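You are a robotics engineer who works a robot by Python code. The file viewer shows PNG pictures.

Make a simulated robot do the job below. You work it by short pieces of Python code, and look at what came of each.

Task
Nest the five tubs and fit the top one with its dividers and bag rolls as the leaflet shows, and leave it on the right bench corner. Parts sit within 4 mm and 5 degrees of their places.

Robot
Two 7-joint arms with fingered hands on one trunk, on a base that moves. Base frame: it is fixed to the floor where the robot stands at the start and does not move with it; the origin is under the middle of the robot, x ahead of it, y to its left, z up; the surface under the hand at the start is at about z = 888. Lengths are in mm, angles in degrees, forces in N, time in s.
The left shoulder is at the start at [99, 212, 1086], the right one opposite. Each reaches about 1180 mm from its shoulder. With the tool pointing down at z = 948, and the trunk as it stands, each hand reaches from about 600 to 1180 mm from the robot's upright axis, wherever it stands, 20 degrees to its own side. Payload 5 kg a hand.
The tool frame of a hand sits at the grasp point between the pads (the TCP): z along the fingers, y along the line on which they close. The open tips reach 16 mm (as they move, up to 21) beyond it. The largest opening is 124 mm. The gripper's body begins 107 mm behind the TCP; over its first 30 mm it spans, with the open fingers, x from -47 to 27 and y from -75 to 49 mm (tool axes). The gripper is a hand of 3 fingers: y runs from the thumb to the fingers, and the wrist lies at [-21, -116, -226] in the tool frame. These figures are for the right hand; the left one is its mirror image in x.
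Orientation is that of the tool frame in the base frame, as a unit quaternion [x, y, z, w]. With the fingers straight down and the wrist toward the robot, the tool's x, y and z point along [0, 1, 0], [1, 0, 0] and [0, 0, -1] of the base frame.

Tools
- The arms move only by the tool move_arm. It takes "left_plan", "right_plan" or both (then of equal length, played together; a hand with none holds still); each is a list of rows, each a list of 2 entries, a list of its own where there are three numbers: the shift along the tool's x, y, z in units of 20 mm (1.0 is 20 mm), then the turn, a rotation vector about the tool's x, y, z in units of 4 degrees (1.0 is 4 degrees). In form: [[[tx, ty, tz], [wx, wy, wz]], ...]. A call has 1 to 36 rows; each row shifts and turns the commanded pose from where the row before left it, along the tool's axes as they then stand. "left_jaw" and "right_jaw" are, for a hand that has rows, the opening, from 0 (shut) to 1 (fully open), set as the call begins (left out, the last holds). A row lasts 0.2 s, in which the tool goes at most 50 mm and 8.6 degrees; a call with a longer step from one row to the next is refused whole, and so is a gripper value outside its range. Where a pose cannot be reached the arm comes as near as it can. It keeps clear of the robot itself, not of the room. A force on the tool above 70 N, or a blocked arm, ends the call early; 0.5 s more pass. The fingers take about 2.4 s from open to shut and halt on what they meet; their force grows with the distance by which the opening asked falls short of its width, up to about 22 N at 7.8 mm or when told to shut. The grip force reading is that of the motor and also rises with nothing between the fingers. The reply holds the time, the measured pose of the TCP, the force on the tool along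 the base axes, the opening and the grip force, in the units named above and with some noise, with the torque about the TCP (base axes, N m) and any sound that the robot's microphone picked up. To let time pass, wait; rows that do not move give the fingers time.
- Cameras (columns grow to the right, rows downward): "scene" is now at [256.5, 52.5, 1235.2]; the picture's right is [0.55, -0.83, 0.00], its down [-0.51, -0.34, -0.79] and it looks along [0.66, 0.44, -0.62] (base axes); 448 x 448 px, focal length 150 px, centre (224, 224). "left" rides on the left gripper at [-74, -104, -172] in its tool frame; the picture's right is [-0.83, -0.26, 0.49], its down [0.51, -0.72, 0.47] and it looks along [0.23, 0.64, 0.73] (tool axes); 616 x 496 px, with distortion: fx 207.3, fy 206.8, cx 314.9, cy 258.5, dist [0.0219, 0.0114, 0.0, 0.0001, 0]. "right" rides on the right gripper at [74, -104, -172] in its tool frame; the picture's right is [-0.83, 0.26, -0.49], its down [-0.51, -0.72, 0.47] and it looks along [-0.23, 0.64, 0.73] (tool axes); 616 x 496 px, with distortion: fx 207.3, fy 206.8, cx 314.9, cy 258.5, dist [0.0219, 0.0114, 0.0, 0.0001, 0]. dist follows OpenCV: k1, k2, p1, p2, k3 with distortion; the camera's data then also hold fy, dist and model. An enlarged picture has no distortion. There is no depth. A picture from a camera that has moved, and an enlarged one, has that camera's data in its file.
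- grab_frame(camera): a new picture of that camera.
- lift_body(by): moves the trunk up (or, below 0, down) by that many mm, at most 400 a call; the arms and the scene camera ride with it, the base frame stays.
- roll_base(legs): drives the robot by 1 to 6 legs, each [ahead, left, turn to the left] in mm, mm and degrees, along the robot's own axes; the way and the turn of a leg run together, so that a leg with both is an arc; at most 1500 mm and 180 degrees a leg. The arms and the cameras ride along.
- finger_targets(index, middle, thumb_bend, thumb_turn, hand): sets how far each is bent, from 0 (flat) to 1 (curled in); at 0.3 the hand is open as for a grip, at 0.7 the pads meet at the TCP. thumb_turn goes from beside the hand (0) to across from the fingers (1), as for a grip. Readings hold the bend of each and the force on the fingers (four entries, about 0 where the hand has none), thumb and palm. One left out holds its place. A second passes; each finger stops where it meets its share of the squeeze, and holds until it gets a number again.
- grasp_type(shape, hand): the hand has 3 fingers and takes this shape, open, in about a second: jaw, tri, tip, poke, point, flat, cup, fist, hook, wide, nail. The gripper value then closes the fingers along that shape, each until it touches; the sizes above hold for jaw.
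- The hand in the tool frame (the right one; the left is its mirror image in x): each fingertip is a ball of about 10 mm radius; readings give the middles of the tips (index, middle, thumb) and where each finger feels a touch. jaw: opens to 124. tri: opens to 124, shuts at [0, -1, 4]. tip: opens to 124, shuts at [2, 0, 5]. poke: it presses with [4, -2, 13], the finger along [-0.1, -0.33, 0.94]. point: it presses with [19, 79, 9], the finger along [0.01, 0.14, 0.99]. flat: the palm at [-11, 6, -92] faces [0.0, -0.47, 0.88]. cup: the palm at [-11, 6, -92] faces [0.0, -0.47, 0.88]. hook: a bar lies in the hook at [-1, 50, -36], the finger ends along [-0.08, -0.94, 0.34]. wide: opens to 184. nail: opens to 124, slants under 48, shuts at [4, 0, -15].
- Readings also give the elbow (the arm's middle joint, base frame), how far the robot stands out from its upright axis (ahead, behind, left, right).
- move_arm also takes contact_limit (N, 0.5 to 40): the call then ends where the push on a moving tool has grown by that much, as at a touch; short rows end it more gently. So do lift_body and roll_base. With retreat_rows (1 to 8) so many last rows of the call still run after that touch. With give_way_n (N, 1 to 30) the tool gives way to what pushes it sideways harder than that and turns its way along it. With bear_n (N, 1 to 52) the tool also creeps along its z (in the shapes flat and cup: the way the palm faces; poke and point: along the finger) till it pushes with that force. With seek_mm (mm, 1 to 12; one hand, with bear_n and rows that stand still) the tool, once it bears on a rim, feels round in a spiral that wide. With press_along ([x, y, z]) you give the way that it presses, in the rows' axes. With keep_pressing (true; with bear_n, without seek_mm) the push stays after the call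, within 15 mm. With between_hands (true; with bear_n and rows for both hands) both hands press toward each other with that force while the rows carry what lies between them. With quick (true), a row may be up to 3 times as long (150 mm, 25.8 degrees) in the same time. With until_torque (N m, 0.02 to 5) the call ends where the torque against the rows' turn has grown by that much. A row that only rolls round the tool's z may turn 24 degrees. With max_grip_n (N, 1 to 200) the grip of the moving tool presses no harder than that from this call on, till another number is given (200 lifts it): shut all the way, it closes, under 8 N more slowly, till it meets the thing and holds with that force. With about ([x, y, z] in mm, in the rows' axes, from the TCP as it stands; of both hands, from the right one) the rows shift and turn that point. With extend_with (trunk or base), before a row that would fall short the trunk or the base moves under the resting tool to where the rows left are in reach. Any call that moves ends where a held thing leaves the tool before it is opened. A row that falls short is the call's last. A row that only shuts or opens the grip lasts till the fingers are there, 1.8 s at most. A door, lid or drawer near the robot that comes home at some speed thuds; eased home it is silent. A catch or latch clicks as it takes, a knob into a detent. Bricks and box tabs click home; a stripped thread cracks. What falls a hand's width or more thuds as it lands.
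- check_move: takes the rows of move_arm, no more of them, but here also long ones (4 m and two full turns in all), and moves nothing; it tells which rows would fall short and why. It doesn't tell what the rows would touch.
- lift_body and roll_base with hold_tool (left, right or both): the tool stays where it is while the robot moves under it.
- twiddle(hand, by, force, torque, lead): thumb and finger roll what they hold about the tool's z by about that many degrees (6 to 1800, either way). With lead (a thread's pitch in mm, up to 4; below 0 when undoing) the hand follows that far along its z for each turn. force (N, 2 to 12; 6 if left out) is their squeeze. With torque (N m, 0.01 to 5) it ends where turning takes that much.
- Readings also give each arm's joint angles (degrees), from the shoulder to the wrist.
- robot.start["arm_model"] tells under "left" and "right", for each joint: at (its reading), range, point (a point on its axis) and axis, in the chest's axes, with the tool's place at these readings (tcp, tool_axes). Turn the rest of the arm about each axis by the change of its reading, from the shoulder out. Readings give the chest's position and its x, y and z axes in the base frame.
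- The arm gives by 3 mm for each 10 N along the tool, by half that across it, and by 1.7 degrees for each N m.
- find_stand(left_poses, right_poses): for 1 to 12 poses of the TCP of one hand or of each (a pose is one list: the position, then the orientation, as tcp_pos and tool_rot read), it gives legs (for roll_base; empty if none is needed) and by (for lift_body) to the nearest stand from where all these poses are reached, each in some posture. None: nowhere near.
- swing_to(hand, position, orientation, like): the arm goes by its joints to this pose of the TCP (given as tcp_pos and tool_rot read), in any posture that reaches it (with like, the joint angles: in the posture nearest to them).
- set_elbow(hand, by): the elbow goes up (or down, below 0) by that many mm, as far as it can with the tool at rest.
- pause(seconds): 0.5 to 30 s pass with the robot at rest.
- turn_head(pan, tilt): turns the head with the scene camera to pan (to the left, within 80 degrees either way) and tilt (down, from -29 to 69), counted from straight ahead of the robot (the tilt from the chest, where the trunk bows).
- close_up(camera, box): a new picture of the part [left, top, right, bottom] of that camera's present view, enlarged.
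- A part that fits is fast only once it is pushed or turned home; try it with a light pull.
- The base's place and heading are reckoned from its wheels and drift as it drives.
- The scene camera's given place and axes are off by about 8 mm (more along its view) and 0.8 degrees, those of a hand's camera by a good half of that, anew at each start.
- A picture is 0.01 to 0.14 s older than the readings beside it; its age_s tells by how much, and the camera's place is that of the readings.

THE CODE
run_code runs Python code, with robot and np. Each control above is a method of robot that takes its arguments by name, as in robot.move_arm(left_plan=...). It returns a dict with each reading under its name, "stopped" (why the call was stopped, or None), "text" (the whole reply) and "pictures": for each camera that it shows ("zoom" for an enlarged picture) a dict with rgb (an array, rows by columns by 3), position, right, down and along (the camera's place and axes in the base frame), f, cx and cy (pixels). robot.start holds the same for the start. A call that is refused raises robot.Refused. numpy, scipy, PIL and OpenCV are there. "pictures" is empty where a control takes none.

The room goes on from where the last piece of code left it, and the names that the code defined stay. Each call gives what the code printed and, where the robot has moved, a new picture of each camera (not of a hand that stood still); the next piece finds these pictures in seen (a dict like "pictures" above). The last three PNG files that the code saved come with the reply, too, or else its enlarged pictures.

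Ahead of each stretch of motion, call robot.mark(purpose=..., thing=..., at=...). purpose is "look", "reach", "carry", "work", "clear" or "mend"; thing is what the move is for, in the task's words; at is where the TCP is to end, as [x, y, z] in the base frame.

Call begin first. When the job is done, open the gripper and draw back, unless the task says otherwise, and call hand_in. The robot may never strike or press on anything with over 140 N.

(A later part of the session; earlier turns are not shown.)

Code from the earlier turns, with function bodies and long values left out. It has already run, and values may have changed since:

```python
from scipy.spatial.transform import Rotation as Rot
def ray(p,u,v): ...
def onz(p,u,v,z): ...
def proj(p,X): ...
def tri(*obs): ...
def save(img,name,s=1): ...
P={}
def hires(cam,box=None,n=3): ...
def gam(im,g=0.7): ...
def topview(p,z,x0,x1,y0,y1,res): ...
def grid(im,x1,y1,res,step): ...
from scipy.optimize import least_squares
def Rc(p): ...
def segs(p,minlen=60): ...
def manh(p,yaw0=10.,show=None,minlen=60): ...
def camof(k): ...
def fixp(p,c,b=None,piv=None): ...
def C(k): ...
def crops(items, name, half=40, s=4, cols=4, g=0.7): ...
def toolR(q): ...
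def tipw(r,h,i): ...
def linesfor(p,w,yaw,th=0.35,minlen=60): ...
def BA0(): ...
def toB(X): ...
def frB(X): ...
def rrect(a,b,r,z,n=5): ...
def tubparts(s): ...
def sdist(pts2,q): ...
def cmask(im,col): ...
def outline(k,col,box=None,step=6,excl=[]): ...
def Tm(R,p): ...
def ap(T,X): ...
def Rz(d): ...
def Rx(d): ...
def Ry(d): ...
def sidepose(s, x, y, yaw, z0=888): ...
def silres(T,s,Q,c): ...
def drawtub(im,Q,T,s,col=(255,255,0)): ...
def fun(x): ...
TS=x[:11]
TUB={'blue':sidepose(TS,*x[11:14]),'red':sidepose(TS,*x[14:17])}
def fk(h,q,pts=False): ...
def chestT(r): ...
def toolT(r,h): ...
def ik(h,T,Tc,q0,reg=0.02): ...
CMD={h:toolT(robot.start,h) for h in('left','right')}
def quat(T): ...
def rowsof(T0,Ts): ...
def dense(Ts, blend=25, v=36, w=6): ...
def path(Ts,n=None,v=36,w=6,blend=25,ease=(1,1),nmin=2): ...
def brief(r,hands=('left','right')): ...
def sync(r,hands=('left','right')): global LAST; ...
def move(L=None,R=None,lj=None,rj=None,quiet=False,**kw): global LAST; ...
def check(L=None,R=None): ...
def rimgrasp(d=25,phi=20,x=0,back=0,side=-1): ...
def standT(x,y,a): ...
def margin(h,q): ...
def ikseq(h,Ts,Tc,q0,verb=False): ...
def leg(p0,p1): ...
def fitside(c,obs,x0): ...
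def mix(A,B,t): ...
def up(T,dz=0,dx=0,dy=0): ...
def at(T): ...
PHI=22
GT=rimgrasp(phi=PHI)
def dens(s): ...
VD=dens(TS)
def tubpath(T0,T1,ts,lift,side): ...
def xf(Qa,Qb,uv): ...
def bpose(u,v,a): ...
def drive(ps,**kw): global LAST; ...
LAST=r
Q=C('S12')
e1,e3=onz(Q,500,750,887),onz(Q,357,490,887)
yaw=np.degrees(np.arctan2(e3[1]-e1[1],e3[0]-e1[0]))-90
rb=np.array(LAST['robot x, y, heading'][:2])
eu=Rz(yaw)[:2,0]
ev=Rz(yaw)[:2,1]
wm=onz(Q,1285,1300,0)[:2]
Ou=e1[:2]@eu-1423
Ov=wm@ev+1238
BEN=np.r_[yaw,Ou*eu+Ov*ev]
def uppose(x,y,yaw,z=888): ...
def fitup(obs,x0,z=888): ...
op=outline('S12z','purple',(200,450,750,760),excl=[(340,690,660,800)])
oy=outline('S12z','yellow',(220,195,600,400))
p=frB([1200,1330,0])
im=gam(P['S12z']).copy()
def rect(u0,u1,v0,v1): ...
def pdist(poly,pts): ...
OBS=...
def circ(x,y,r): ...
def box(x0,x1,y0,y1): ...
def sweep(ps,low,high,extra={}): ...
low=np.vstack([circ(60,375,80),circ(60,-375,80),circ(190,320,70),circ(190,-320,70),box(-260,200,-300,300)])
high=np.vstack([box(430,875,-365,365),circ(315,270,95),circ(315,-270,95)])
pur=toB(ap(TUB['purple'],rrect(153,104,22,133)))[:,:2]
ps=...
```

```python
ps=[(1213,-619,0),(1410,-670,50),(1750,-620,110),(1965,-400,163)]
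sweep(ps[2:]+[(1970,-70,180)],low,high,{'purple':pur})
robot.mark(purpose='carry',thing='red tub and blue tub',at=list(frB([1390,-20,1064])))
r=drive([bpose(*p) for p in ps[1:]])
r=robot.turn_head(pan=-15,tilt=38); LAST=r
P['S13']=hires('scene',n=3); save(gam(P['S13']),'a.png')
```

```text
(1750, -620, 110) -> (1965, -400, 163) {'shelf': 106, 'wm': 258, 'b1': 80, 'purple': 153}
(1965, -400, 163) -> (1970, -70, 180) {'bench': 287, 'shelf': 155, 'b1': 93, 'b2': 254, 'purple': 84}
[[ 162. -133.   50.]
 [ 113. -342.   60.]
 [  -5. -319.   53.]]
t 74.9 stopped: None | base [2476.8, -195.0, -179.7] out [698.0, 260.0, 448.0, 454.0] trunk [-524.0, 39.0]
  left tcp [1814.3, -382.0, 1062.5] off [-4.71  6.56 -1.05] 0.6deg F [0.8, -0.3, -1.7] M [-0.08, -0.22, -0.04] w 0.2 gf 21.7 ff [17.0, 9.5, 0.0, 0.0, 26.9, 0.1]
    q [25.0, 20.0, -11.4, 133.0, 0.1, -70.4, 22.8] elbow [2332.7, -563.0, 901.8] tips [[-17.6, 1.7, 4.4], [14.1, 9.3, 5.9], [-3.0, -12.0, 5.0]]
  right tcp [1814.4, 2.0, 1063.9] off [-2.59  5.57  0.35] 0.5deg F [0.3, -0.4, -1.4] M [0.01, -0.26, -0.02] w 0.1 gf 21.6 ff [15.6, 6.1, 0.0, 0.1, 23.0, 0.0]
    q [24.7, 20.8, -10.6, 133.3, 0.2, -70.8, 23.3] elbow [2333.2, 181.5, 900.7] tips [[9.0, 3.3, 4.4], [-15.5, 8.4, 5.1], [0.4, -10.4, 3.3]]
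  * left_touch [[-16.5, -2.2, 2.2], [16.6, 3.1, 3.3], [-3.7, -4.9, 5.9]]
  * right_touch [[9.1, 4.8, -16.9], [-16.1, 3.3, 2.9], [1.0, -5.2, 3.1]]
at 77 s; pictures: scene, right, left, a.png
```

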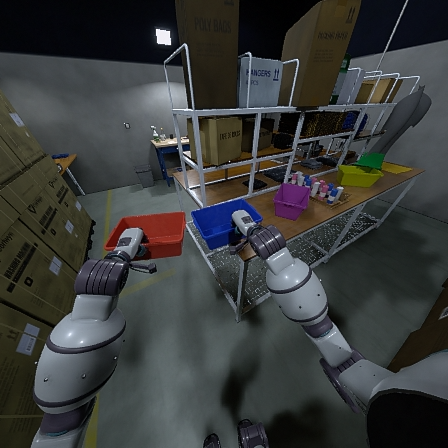

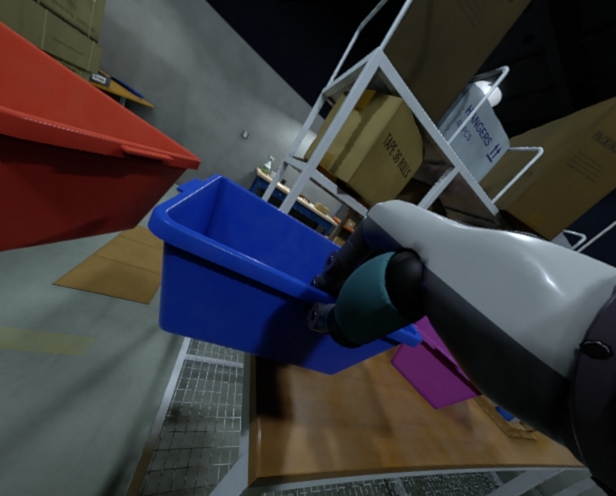

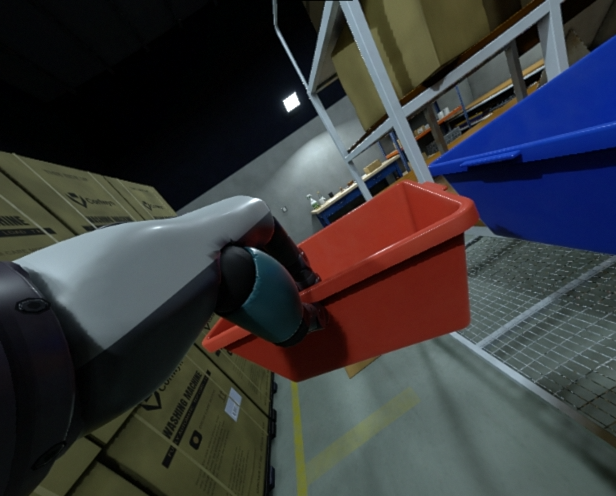

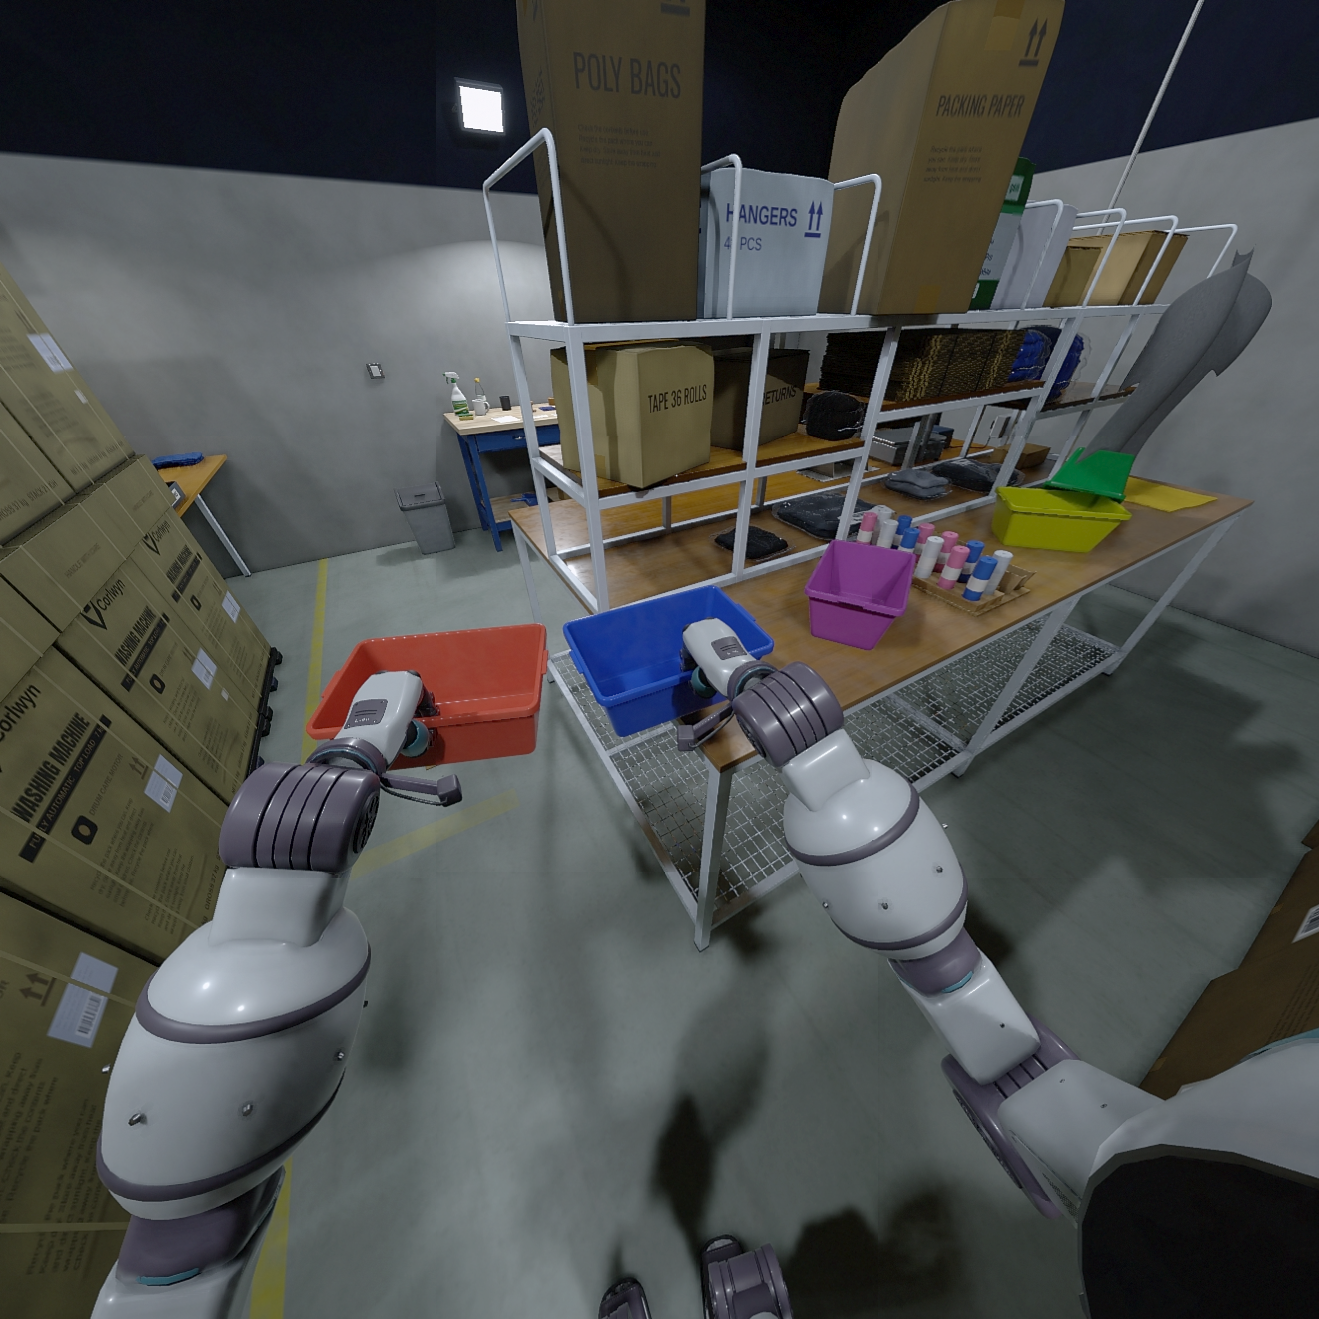

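```python
def locate(k,edge_pts,corner=None,end_pts=None,uedge=1423):
    global BEN
    Q=C(k); E=np.array([onz(Q,*uv,887)[:2] for uv in edge_pts])
    d=np.linalg.svd(E-E.mean(0))[2][0]
    if d@Rz(BEN[0])[:2,1]<0: d=-d
    yaw=np.degrees(np.arctan2(d[1],d[0]))-90; yaw=BEN[0]+(yaw-BEN[0]+180)%360-180
    eu,ev=Rz(yaw)[:2,0],Rz(yaw)[:2,1]
    Ou=(E@eu).mean()-uedge
    rb=np.array(LAST['robot x, y, heading'][:2])
    Ov=np.mean([onz(Q,*uv,887)[:2]@ev for uv in end_pts]) if end_pts else rb@ev-toB([*rb,0])[1]
    BEN=np.r_[yaw,Ou*eu+Ov*ev]; print('BEN',BEN,'robot',toB([*rb,0])[:2],(LAST['robot x, y, heading'][2]-yaw)%360,'res',E@eu-Ou-uedge)
crops([('S13',721,768,'c'),('S13',1252,503,'c2'),('S13',1000,630,'e'),('S13',510,513,'n')],'a.png')
locate('S13',[(721,768),(1000,630),(1252,503)],end_pts=[(721,768)])
print(toB(onz(C('S13'),1252,503,887)),toB(onz(C('S13'),510,513,887)),toB(onz(C('S13'),1305,847,0)))
P['S13z']=hires('scene',box=[300,75,448,223],n=2); save(gam(P['S13z']),'b.png',1.3)
```

```text
BEN [  14.6   489.65 -315.77] robot [1953.45 -383.88] 165.70440089876178 res [-1.29  1.93 -0.64]
[1422.36 2491.85  887.  ] [  8.33   2.13 887.  ] [2196.07 2021.05    0.  ]
at 77 s; pictures: a.png, b.png
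```

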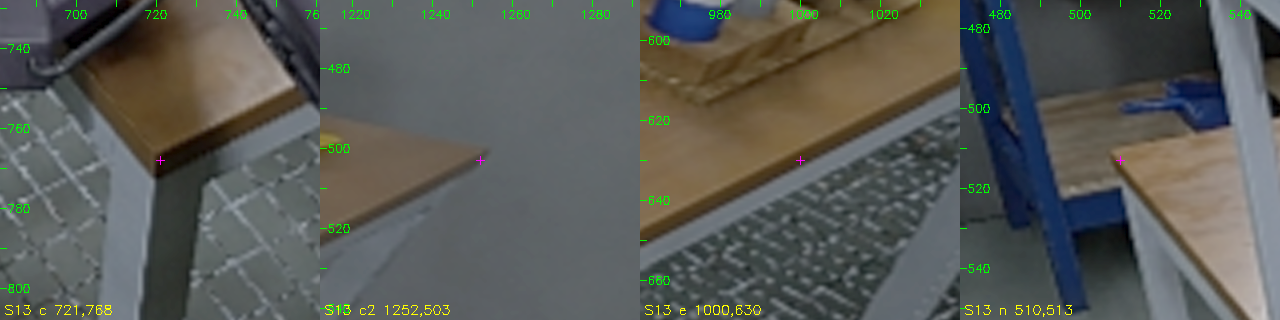

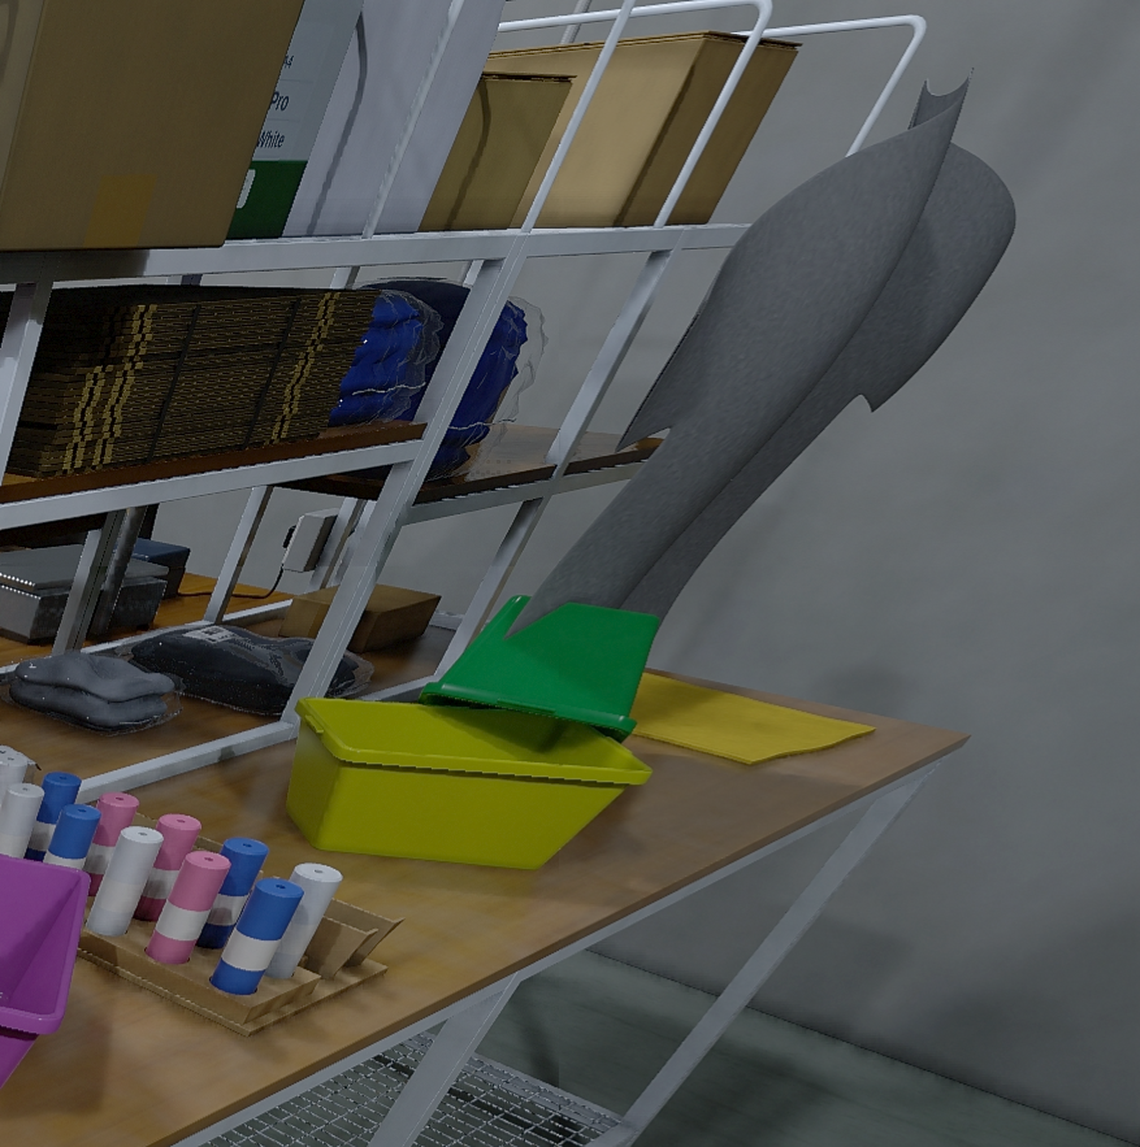

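```python
robot.mark(purpose='carry',thing='blue tub',at=list(frB([1300,130,1064])))
r=drive([bpose(1965,-60,178)])
P['S14']=hires('scene',n=3); P['S14z']=hires('scene',box=[100,170,330,290],n=3); P['L14']=hires('left',n=2);P['R14']=hires('right',n=2)
save(gam(P['S14']),'a.png');save(gam(P['S14z']),'b.png')
```

```text
[[  35. -323.   12.]]
t 80.8 stopped: None | base [2401.8, 129.2, -167.4] out [698.0, 260.0, 447.0, 454.0] trunk [-524.0, 39.0]
  left tcp [1800.9, -201.8, 1063.3] off [ 0.56 -1.75 -0.25] 0.4deg F [0.6, -0.1, -2.6] M [0.05, -0.23, 0.01] w 0.2 gf 21.9 ff [16.8, 6.5, 0.1, 0.0, 23.9, 0.1]
    q [25.0, 20.0, -11.3, 133.0, 0.2, -70.4, 22.8] elbow [2344.8, -265.9, 901.9] tips [[-9.2, 6.7, 5.7], [16.1, 6.9, 4.1], [-2.4, -11.2, 3.4]]
  right tcp [1717.4, 173.2, 1063.7] off [ 1.05 -2.48  0.15] 0.4deg F [0.1, 0.5, -1.9] M [0.04, -0.2, 0.01] w 0.1 gf 22.0 ff [15.0, 8.4, 0.1, 0.0, 24.8, 0.1]
    q [24.7, 20.8, -10.6, 133.3, 0.2, -70.8, 23.3] elbow [2182.4, 458.5, 902.3] tips [[7.5, 4.0, 5.1], [-15.4, 8.1, 4.2], [-0.6, -12.3, 2.6]]
  * left_touch [[-8.7, 0.8, 2.8], [16.9, -0.1, 1.2], [-1.4, -4.5, 6.1]]
  * right_touch [[9.3, 3.9, -16.7], [-16.3, 0.9, 1.4], [-0.5, -4.9, 4.3]]
at 81 s; pictures: scene, right, left, a.png, b.png
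```

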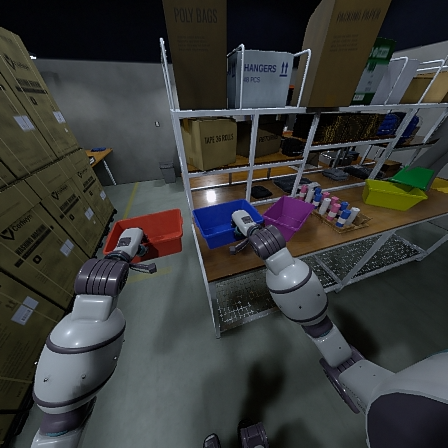

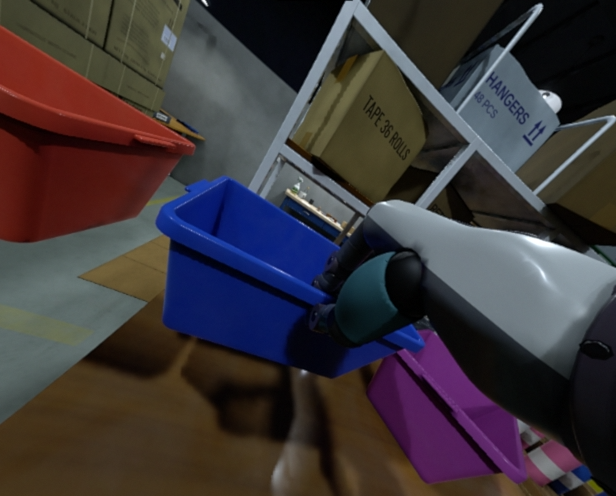

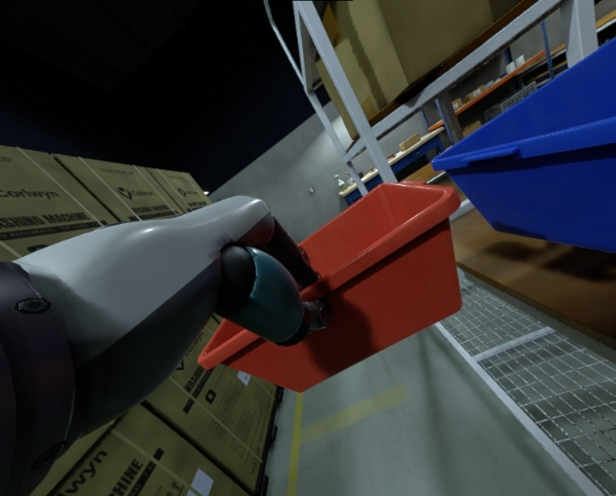

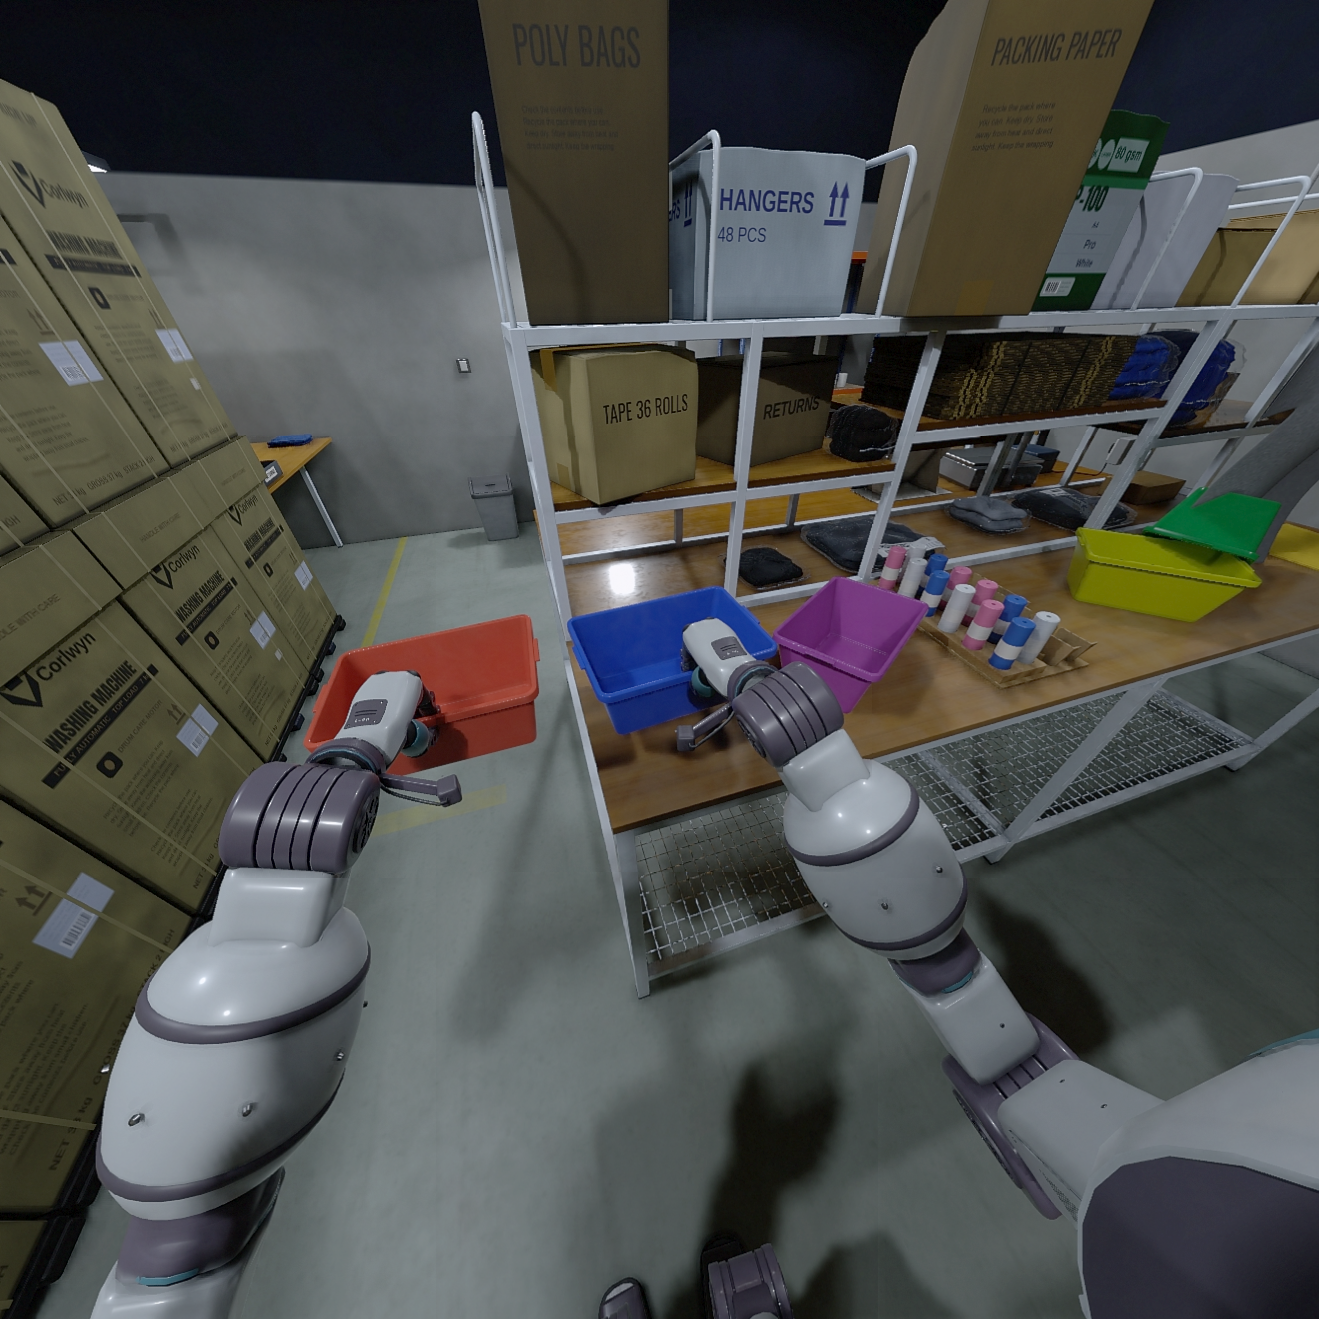

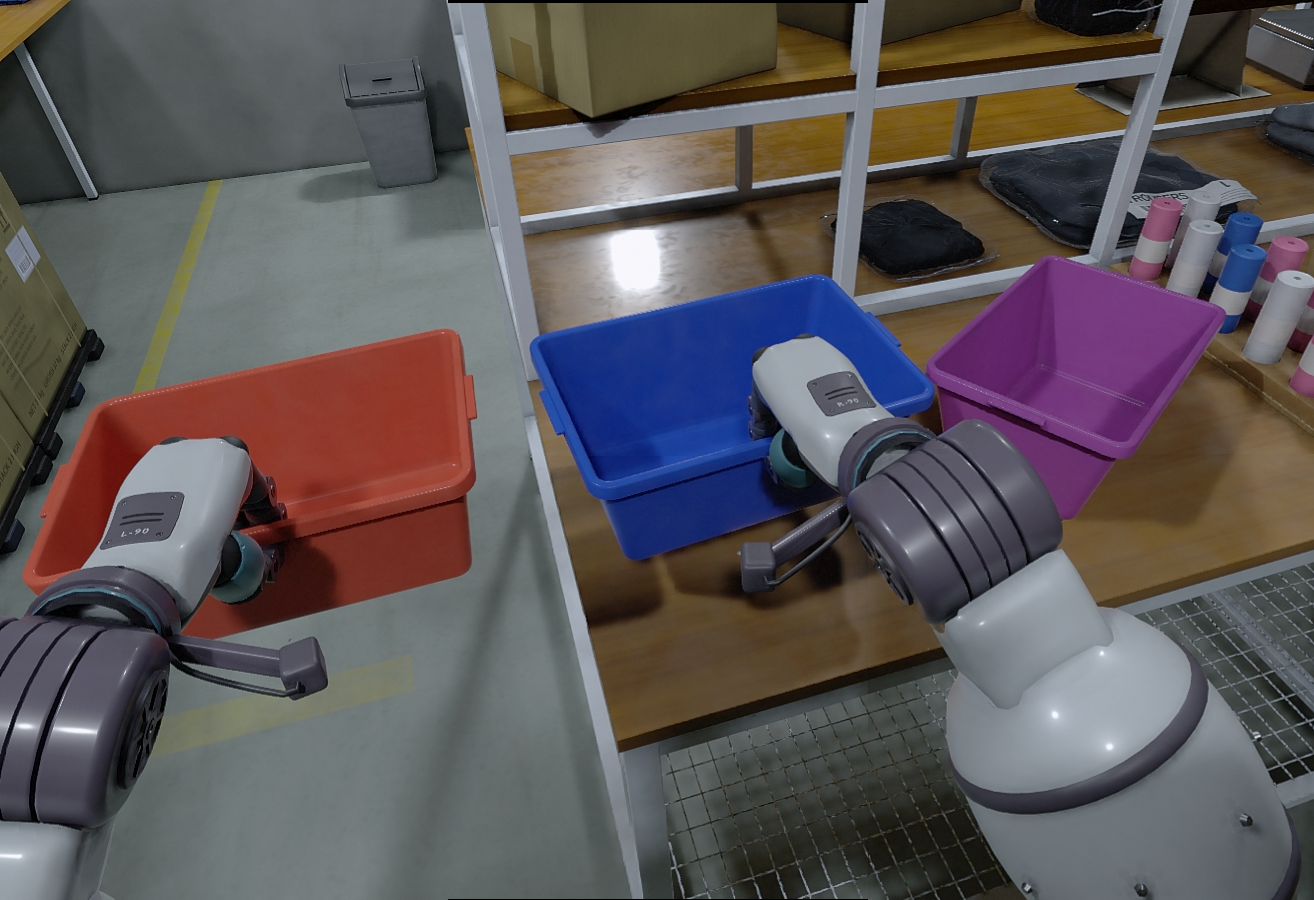

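```python
def dT(T,x): return T@Tm(Rot.from_rotvec(np.radians(x[3:6])).as_matrix(),x[:3])
def fit6(obs,T0,scales=(15,5,1.5),prior=(60,60,60,30,30,30)):
    Qs={k:C(k) for k,_ in obs}
    f=lambda x:np.r_[np.concatenate([silres(dT(T0,x),TS,Qs[k],pts) for k,pts in obs]),x/np.array(prior)]
    x=np.zeros(6)
    for fs in scales:
        s=least_squares(f,x+1e-3,loss='cauchy',f_scale=fs); x=s.x
    T=dT(T0,x); print('fit',x,'med',round(float(np.median(np.abs(s.fun))),2),'inl',round(float((np.abs(s.fun)<2).mean()),2)); return T
def descB(T):
    Rb=Rz(-BEN[0])@T[:3,:3]; return toB(T[:3,3]),Rot.from_matrix(Rb).as_euler('xyz',degrees=True)
def show(k,Ts,name,s=1,crop=None):
    im=gam(P[k]).copy()
    for T in Ts: drawtub(im,C(k),T,TS,(0,255,255))
    if crop: im=im[crop[1]:crop[3],crop[0]:crop[2]]
    if name: save(im,name,s)
    return im
locate('S14',[(612,828),(900,750),(1100,690),(1315,629)],end_pts=[(612,828)])
HB={}
for h,c,bs in(('right','blue',None),('left','red',(0,300,500,660))):
    obs=[('S14z',outline('S14z',c,bs))]+[(k,outline(k,c)) for k in('L14','R14')]
    TUB[c]=fit6(obs,toolT(LAST,h)@np.linalg.inv(GT)); print(descB(TUB[c]))
    HB[h]=np.linalg.inv(toolT(LAST,h))@TUB[c]
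p=frB([1210,555,888]); TUB['purple']=fitup([(k,outline(k,'purple',bx)) for k,bx in(('S14z',(920,250,1230,530)),('R14',(700,640,1060,993)))],[p[0],p[1],BEN[0]+122])
show('S14z',[TUB['blue'],TUB['red'],TUB['purple']],'a.png')
save(np.hstack([show('L14',[TUB['red']],None),show('R14',[TUB['blue'],TUB['purple']],None)]),'b.png',0.7)
```

```text
BEN [  14.7   487.99 -320.34] robot [1965.24  -50.79] 177.9009604857824 res [-2.71  4.61 -1.21 -0.69]
fit [-15.73   6.78   1.88   3.69   1.01   9.17] med 2.89 inl 0.41
(array([1215.71,  154.1 ,  957.2 ]), array([ 3.85,  0.65, 96.69]))
fit [ 7.61  9.13  2.99  2.59 -3.72  0.8 ] med 2.15 inl 0.49
(array([1199.92, -206.28,  958.02]), array([ 2.71, -3.88, 88.24]))
[1507.21  519.08  137.57] bench [1198.87  553.32] 122.8749701210906 1.3025688685956993
at 81 s; pictures: a.png, b.png
```

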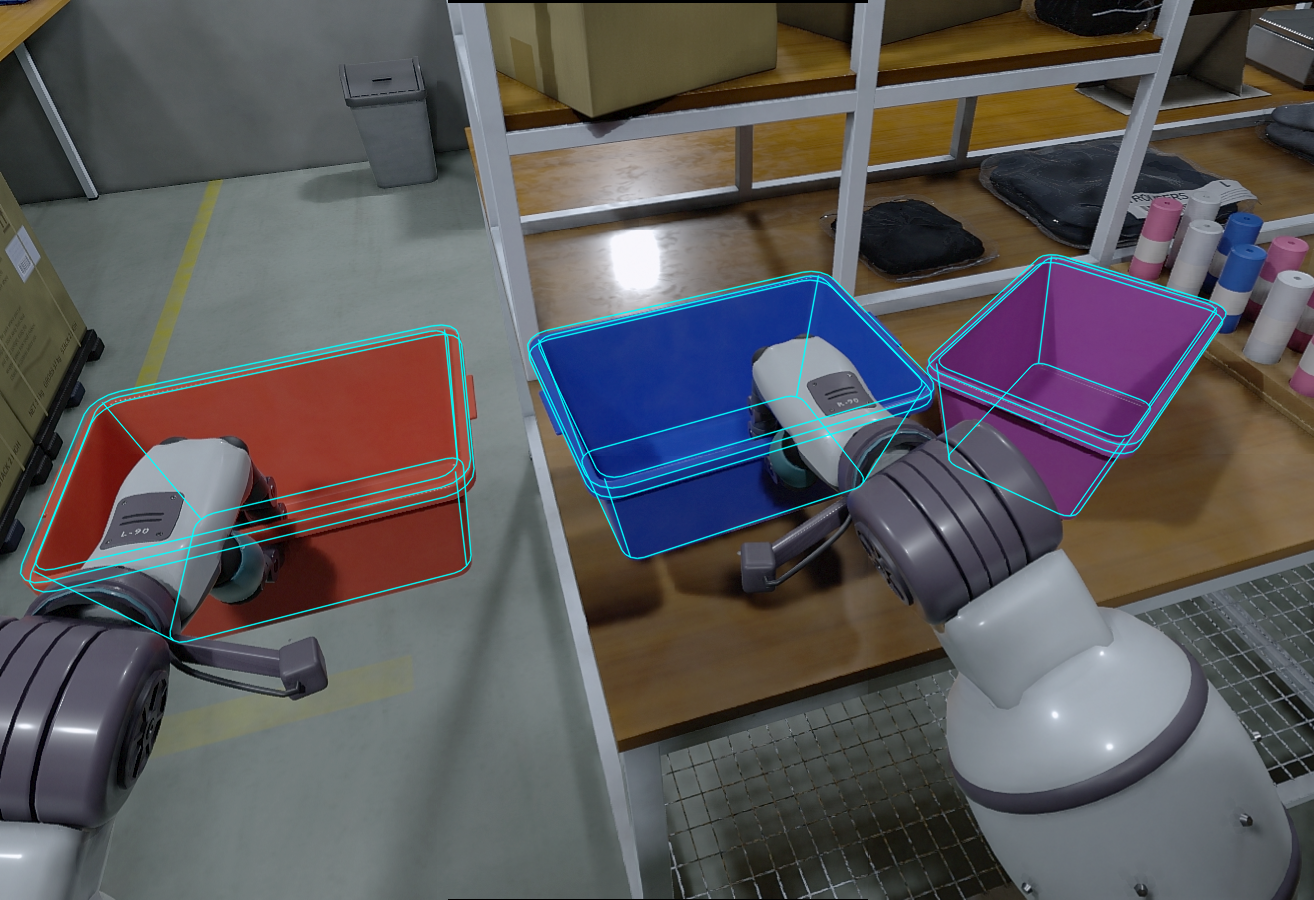

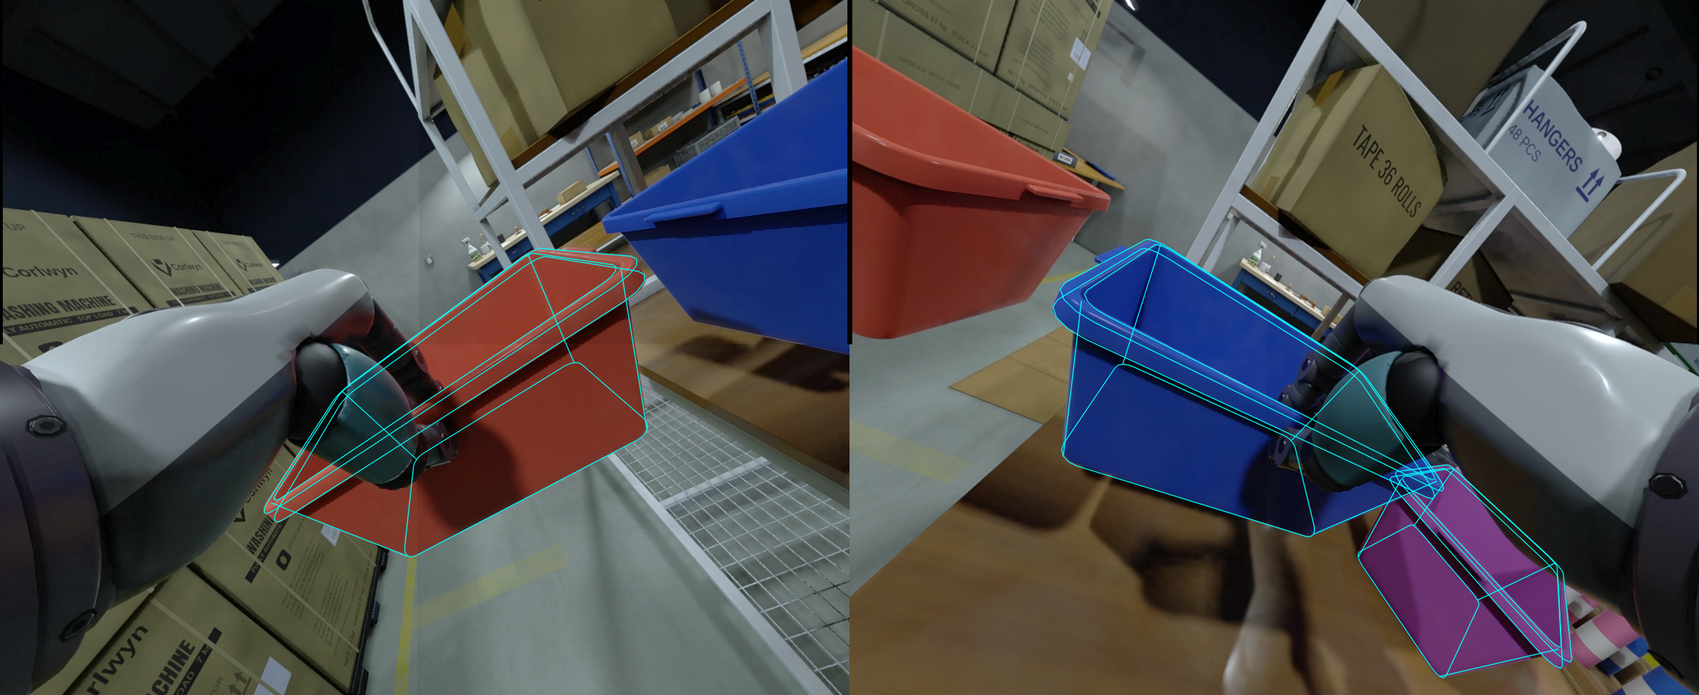

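```python
def bT(u,v,z,yaw): return Tm(Rz(BEN[0]+yaw),frB([u,v,z]))
NEST=bT(1200,183,888,90)
Hr=np.linalg.inv(HB['right'])
# keep my commanded pose in step with the measured one
def goal(h,Tmeas): return Tmeas@np.linalg.inv(toolT(LAST,h))@CMD[h]
sync(LAST)
R=path([CMD['right'],up(NEST,22)@Hr,up(NEST,-0.5)@Hr],v=16,w=3,blend=10)
print(len(R),check(R=R)[:100])
robot.mark(purpose='carry',thing='blue tub',at=at(R[-1]))
r=move(R=R)
P['S15']=hires('scene',box=[180,190,330,280],n=2); P['R15']=hires('right',n=2)
T=fit6([(k,outline(k,'blue',bx)) for k,bx in(('S15',(0,100,560,500)),('R15',None))],NEST); print(descB(T))
show('S15',[T],'a.png')
```

```text
8 every row is in reach
right fingertips at the last pose, as now bent (base frame): [[1686.0, 175.0, 
t 82.8 stopped: None | base [2401.8, 129.2, -167.4] out [720.0, 260.0, 447.0, 426.0] trunk [-524.0, 39.0]
  right tcp [1691.8, 182.6, 1004.6] off [ 0.2  -0.5   4.18] 0.3deg F [0.9, 0.9, 3.7] M [0.13, -0.15, 0.02] w 0.1 gf 22.0 ff [16.9, 7.4, 0.1, 0.0, 25.0, 0.0]
    q [23.6, 17.5, -11.8, 126.8, -8.2, -69.8, 25.6] elbow [2193.2, 438.5, 892.9] tips [[8.9, 4.2, 4.7], [-16.3, 7.5, 4.1], [0.4, -10.7, 3.4]]
  * left_touch [[-5.5, -0.5, 3.2], [14.6, 2.2, 2.3], [0.6, -2.5, 4.5]]
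  * right_touch [[7.6, -2.4, 3.3], [-15.7, 2.2, 2.4], [1.6, -3.2, 4.3]]
  * right joints allow a turn about the tool's z of [120.0, -290.0]
fit [ 1.78  2.68  5.73  0.7  -0.21 -1.82] med 3.15 inl 0.45
(array([1197.32,  184.78,  893.73]), array([ 0.71, -0.2 , 88.18]))
at 83 s; pictures: scene, right, a.png
```

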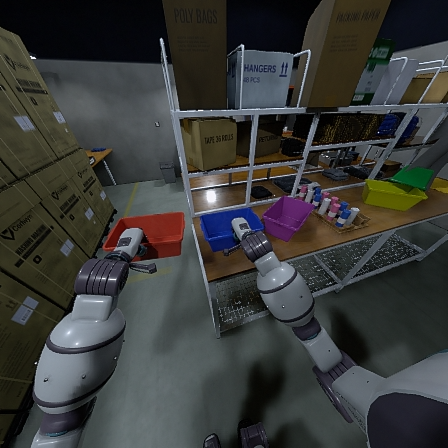

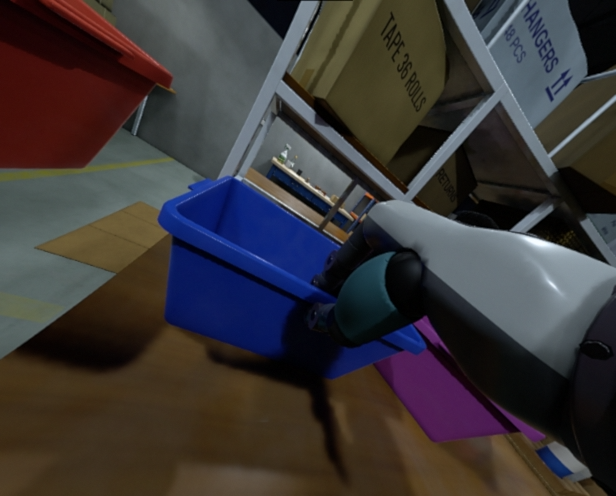

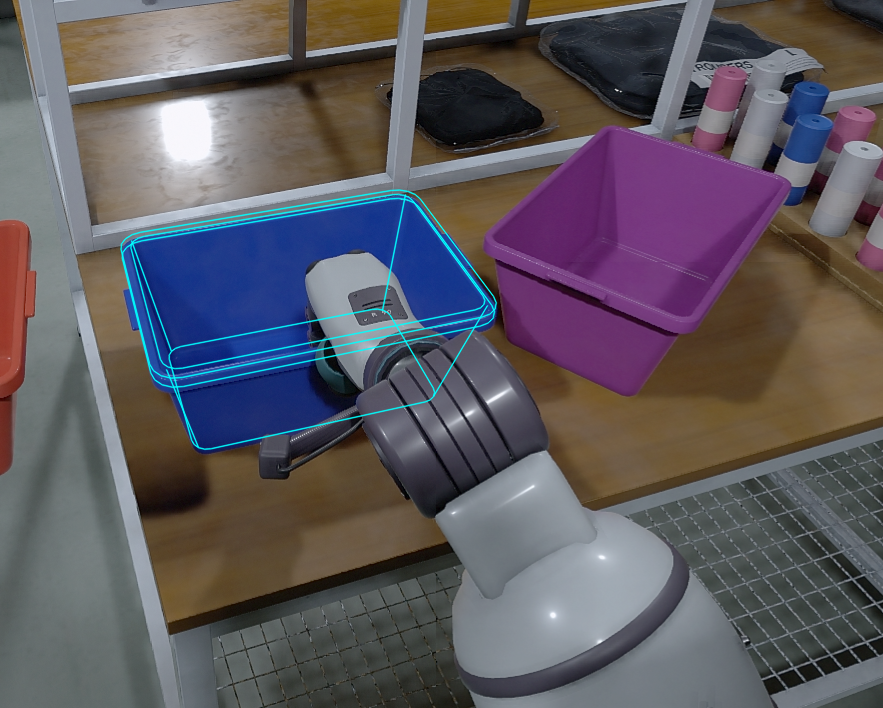

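```python
NEST=bT(1198,185,888,88.5)
Hl=np.linalg.inv(HB['left'])
preP=TUB['purple']@rimgrasp(phi=PHI,back=50)
outR=up(CMD['right'],70); outR[:3,3]+=NEST[:3,1]*-12
R=path([CMD['right'],outR,up(mix(outR,preP,0.5),45),up(preP,25),preP],v=34)
curL=CMD['left']
overL=up(NEST,160)@Hl
L=path([curL,up(mix(curL,overL,0.1),0,0,0)*1,overL],v=30)
mid=mix(curL,overL,0.12); mid[2,3]=overL[2,3]+5
L=path([curL,mid,up(overL,5),up(overL,-5)],n=len(R)+3,blend=30)
print(len(R),len(L)); print(check(L,R+[R[-1]]*3))
Tc=chestT(LAST)
o=ikseq('left',L[::4]+[L[-1],up(NEST,25)@Hl],Tc,LAST['left_joint angles'])
for q,e,pts in o: print(np.round(q),round(e,1),np.round(toB(pts[3])),np.round(toB(pts[5])))
o=ikseq('right',R[::4]+[R[-1]],Tc,LAST['right_joint angles'])
for q,e,pts in o: print(np.round(q),round(e,1),np.round(toB(pts[3])),np.round(toB(pts[5])))
for T,Tr in zip(L,R+[R[-1]]*3):
    X=toB(ap(T@HB['left'],VD)); print(int(X[:,1].max()),int(X[:,2].min()),np.round(toB(Tr[:3,3])),end=' | ')
```

```text
19 22
every row is in reach
left fingertips at the last pose, as now bent (base frame): [[1684.0, 187.0, 1152.0], [1687.0, 166.0, 1154.0], [1700.0, 182.0, 1146.0]]
right fingertips at the last pose, as now bent (base frame): [[1577.0, 583.0, 1045.0], [1557.0, 598.0, 1047.0], [1580.0, 599.0, 1038.0]]
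[ 26.  20. -12. 133.   0. -71.  23.] 0.0 [1805. -416.  901.] [1519. -247. 1194.]
[ 36.  16. -15. 135.  -1. -85.  22.] 0.0 [1723. -379.  921.] [1517. -207. 1274.]
[ 42.   8. -25. 132. -11. -90.  23.] 0.0 [1681. -310.  930.] [1515. -118. 1293.]
[ 46.   0. -34. 126. -20. -93.  26.] 0.0 [1660. -239.  942.] [1512.  -18. 1296.]
[ 49.  -7. -41. 117. -28. -94.  29.] 0.0 [1646. -171.  962.] [1508.   82. 1299.]
[ 51. -13. -46. 108. -32. -93.  33.] 0.0 [1642. -122.  981.] [1506.  159. 1295.]
[ 51. -13. -46. 108. -32. -93.  33.] 0.0 [1644. -123.  979.] [1506.  159. 1291.]
[ 42.  -7. -50. 104. -35. -82.  42.] 0.0 [1694. -170.  931.] [1506.  159. 1161.]
[ 24.  17. -12. 127.  -8. -71.  25.] 0.0 [1841.  298.  892.] [1504.  166. 1148.]
[ 28.  25.  -5. 131.   9. -74.  21.] 0.0 [1821.  364.  924.] [1514.  237. 1218.]
[ 24.  37.  12. 121.  43. -62.   2.] 0.0 [1860.  455.  973.] [1504.  413. 1233.]
[ 26.  40.  23. 102.  73. -65. -31.] 0.0 [1849.  477.  994.] [1484.  586. 1220.]
[ 37.  43.  25.  76.  88. -78. -58.] 0.0 [1797.  501. 1037.] [1457.  740. 1191.]
[ 37.  43.  25.  74.  89. -78. -60.] 0.0 [1797.  498. 1034.] [1456.  745. 1173.]
-52 951 [1293.  182. 1007.] | -45 965 [1296.  181. 1027.] | -34 987 [1302.  183. 1057.] | -24 1009 [1303.  201. 1073.] | -12 1030 [1301.  233. 1078.] | 3 1043 [1300.  265. 1083.] | 25 1048 [1298.  297. 1088.] | 50 1048 [1297.  329. 1093.] | 74 1048 [1295.  361. 1098.] | 99 1049 [1294.  393. 1101.] | 123 1049 [1292.  425. 1098.] | 148 1049 [1291.  457. 1094.] | 172 1050 [1289.  489. 1089.] | 197 1050 [1287.  521. 1084.] | 221 1051 [1286.  553. 1079.] | 246 1051 [1284.  584. 1074.] | 270 1051 [1283.  604. 1064.] | 295 1052 [1283.  608. 1051.] | 319 1052 [1283.  608. 1046.] | 338 1051 [1283.  608. 1046.] | 346 1047 [1283.  608. 1046.] | 346 1042 [1283.  608. 1046.]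 |
at 83 s; pictures: scene
```

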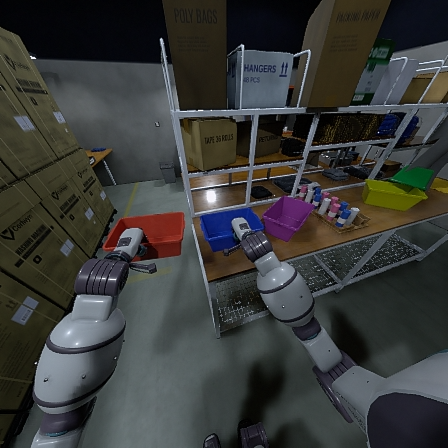

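```python
robot.mark(purpose='clear',thing='blue tub',at=at(outR))
r=move(R=[CMD['right']],rj=0.40,quiet=True)
print(r['right_grip_width'],r['right_finger forces'],r['clock'])
robot.mark(purpose='carry',thing='red tub',at=at(L[-1]))
r=move(L,R)
P['S16']=hires('scene',box=[180,170,330,280],n=2); P['R16']=hires('right',n=2); P['L16']=hires('left',n=2)
Tr=toolT(r,'left')@HB['left']
show('S16',[NEST,Tr,TUB['purple']],'a.png',1.2); show('L16',[NEST,Tr,TUB['purple']],'b.png'); show('R16',[NEST,Tr,TUB['purple']],'c.png')
```

```text
50.0 [0.0, 0.1, 0.0, 0.1, 0.1, 0.0] 85.1
t 90.0 stopped: None | base [2401.8, 129.1, -167.4] out [765.0, 260.0, 289.0, 850.0] trunk [-524.0, 39.0]
  left tcp [1693.7, 182.3, 1152.6] off [ 0.61 -0.13 -0.69] 0.4deg F [0.3, -0.4, -1.7] M [0.03, -0.2, -0.02] w 0.2 gf 22.2 ff [16.6, 7.4, 0.0, 0.0, 24.3, 0.1]
    q [67.0, -0.4, -60.7, 108.3, -14.6, -101.3, 53.7] elbow [2034.4, -138.9, 1055.8] tips [[-8.6, 5.1, 5.4], [14.7, 8.1, 4.6], [-0.8, -10.2, 3.5]]
  right tcp [1574.2, 592.0, 1046.6] off [-0.81 -1.25  0.93] 0.1deg F [-0.1, -0.3, 1.0] M [-0.01, 0.01, 0.02] w 50.3 gf 0.1 ff [0.0, 0.1, 0.0, 0.1, 0.0, 0.1]
    q [32.6, 50.0, 16.8, 74.0, 99.6, -69.2, -60.9] elbow [2123.2, 662.8, 1064.2] tips [[9.2, 33.8, 4.2], [-15.6, 35.6, 4.0], [-0.2, -35.5, 3.7]]
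  * left_touch [[-8.2, -0.9, 2.9], [14.8, 0.9, 2.6], [-1.6, -4.1, 5.7]]
  * left joints allow a turn about the tool's z of [260.0, -50.0]
  * right joints allow a turn about the tool's z of [210.0, -120.0]
at 90 s; pictures: scene, right, left, a.png, b.png, c.png
```

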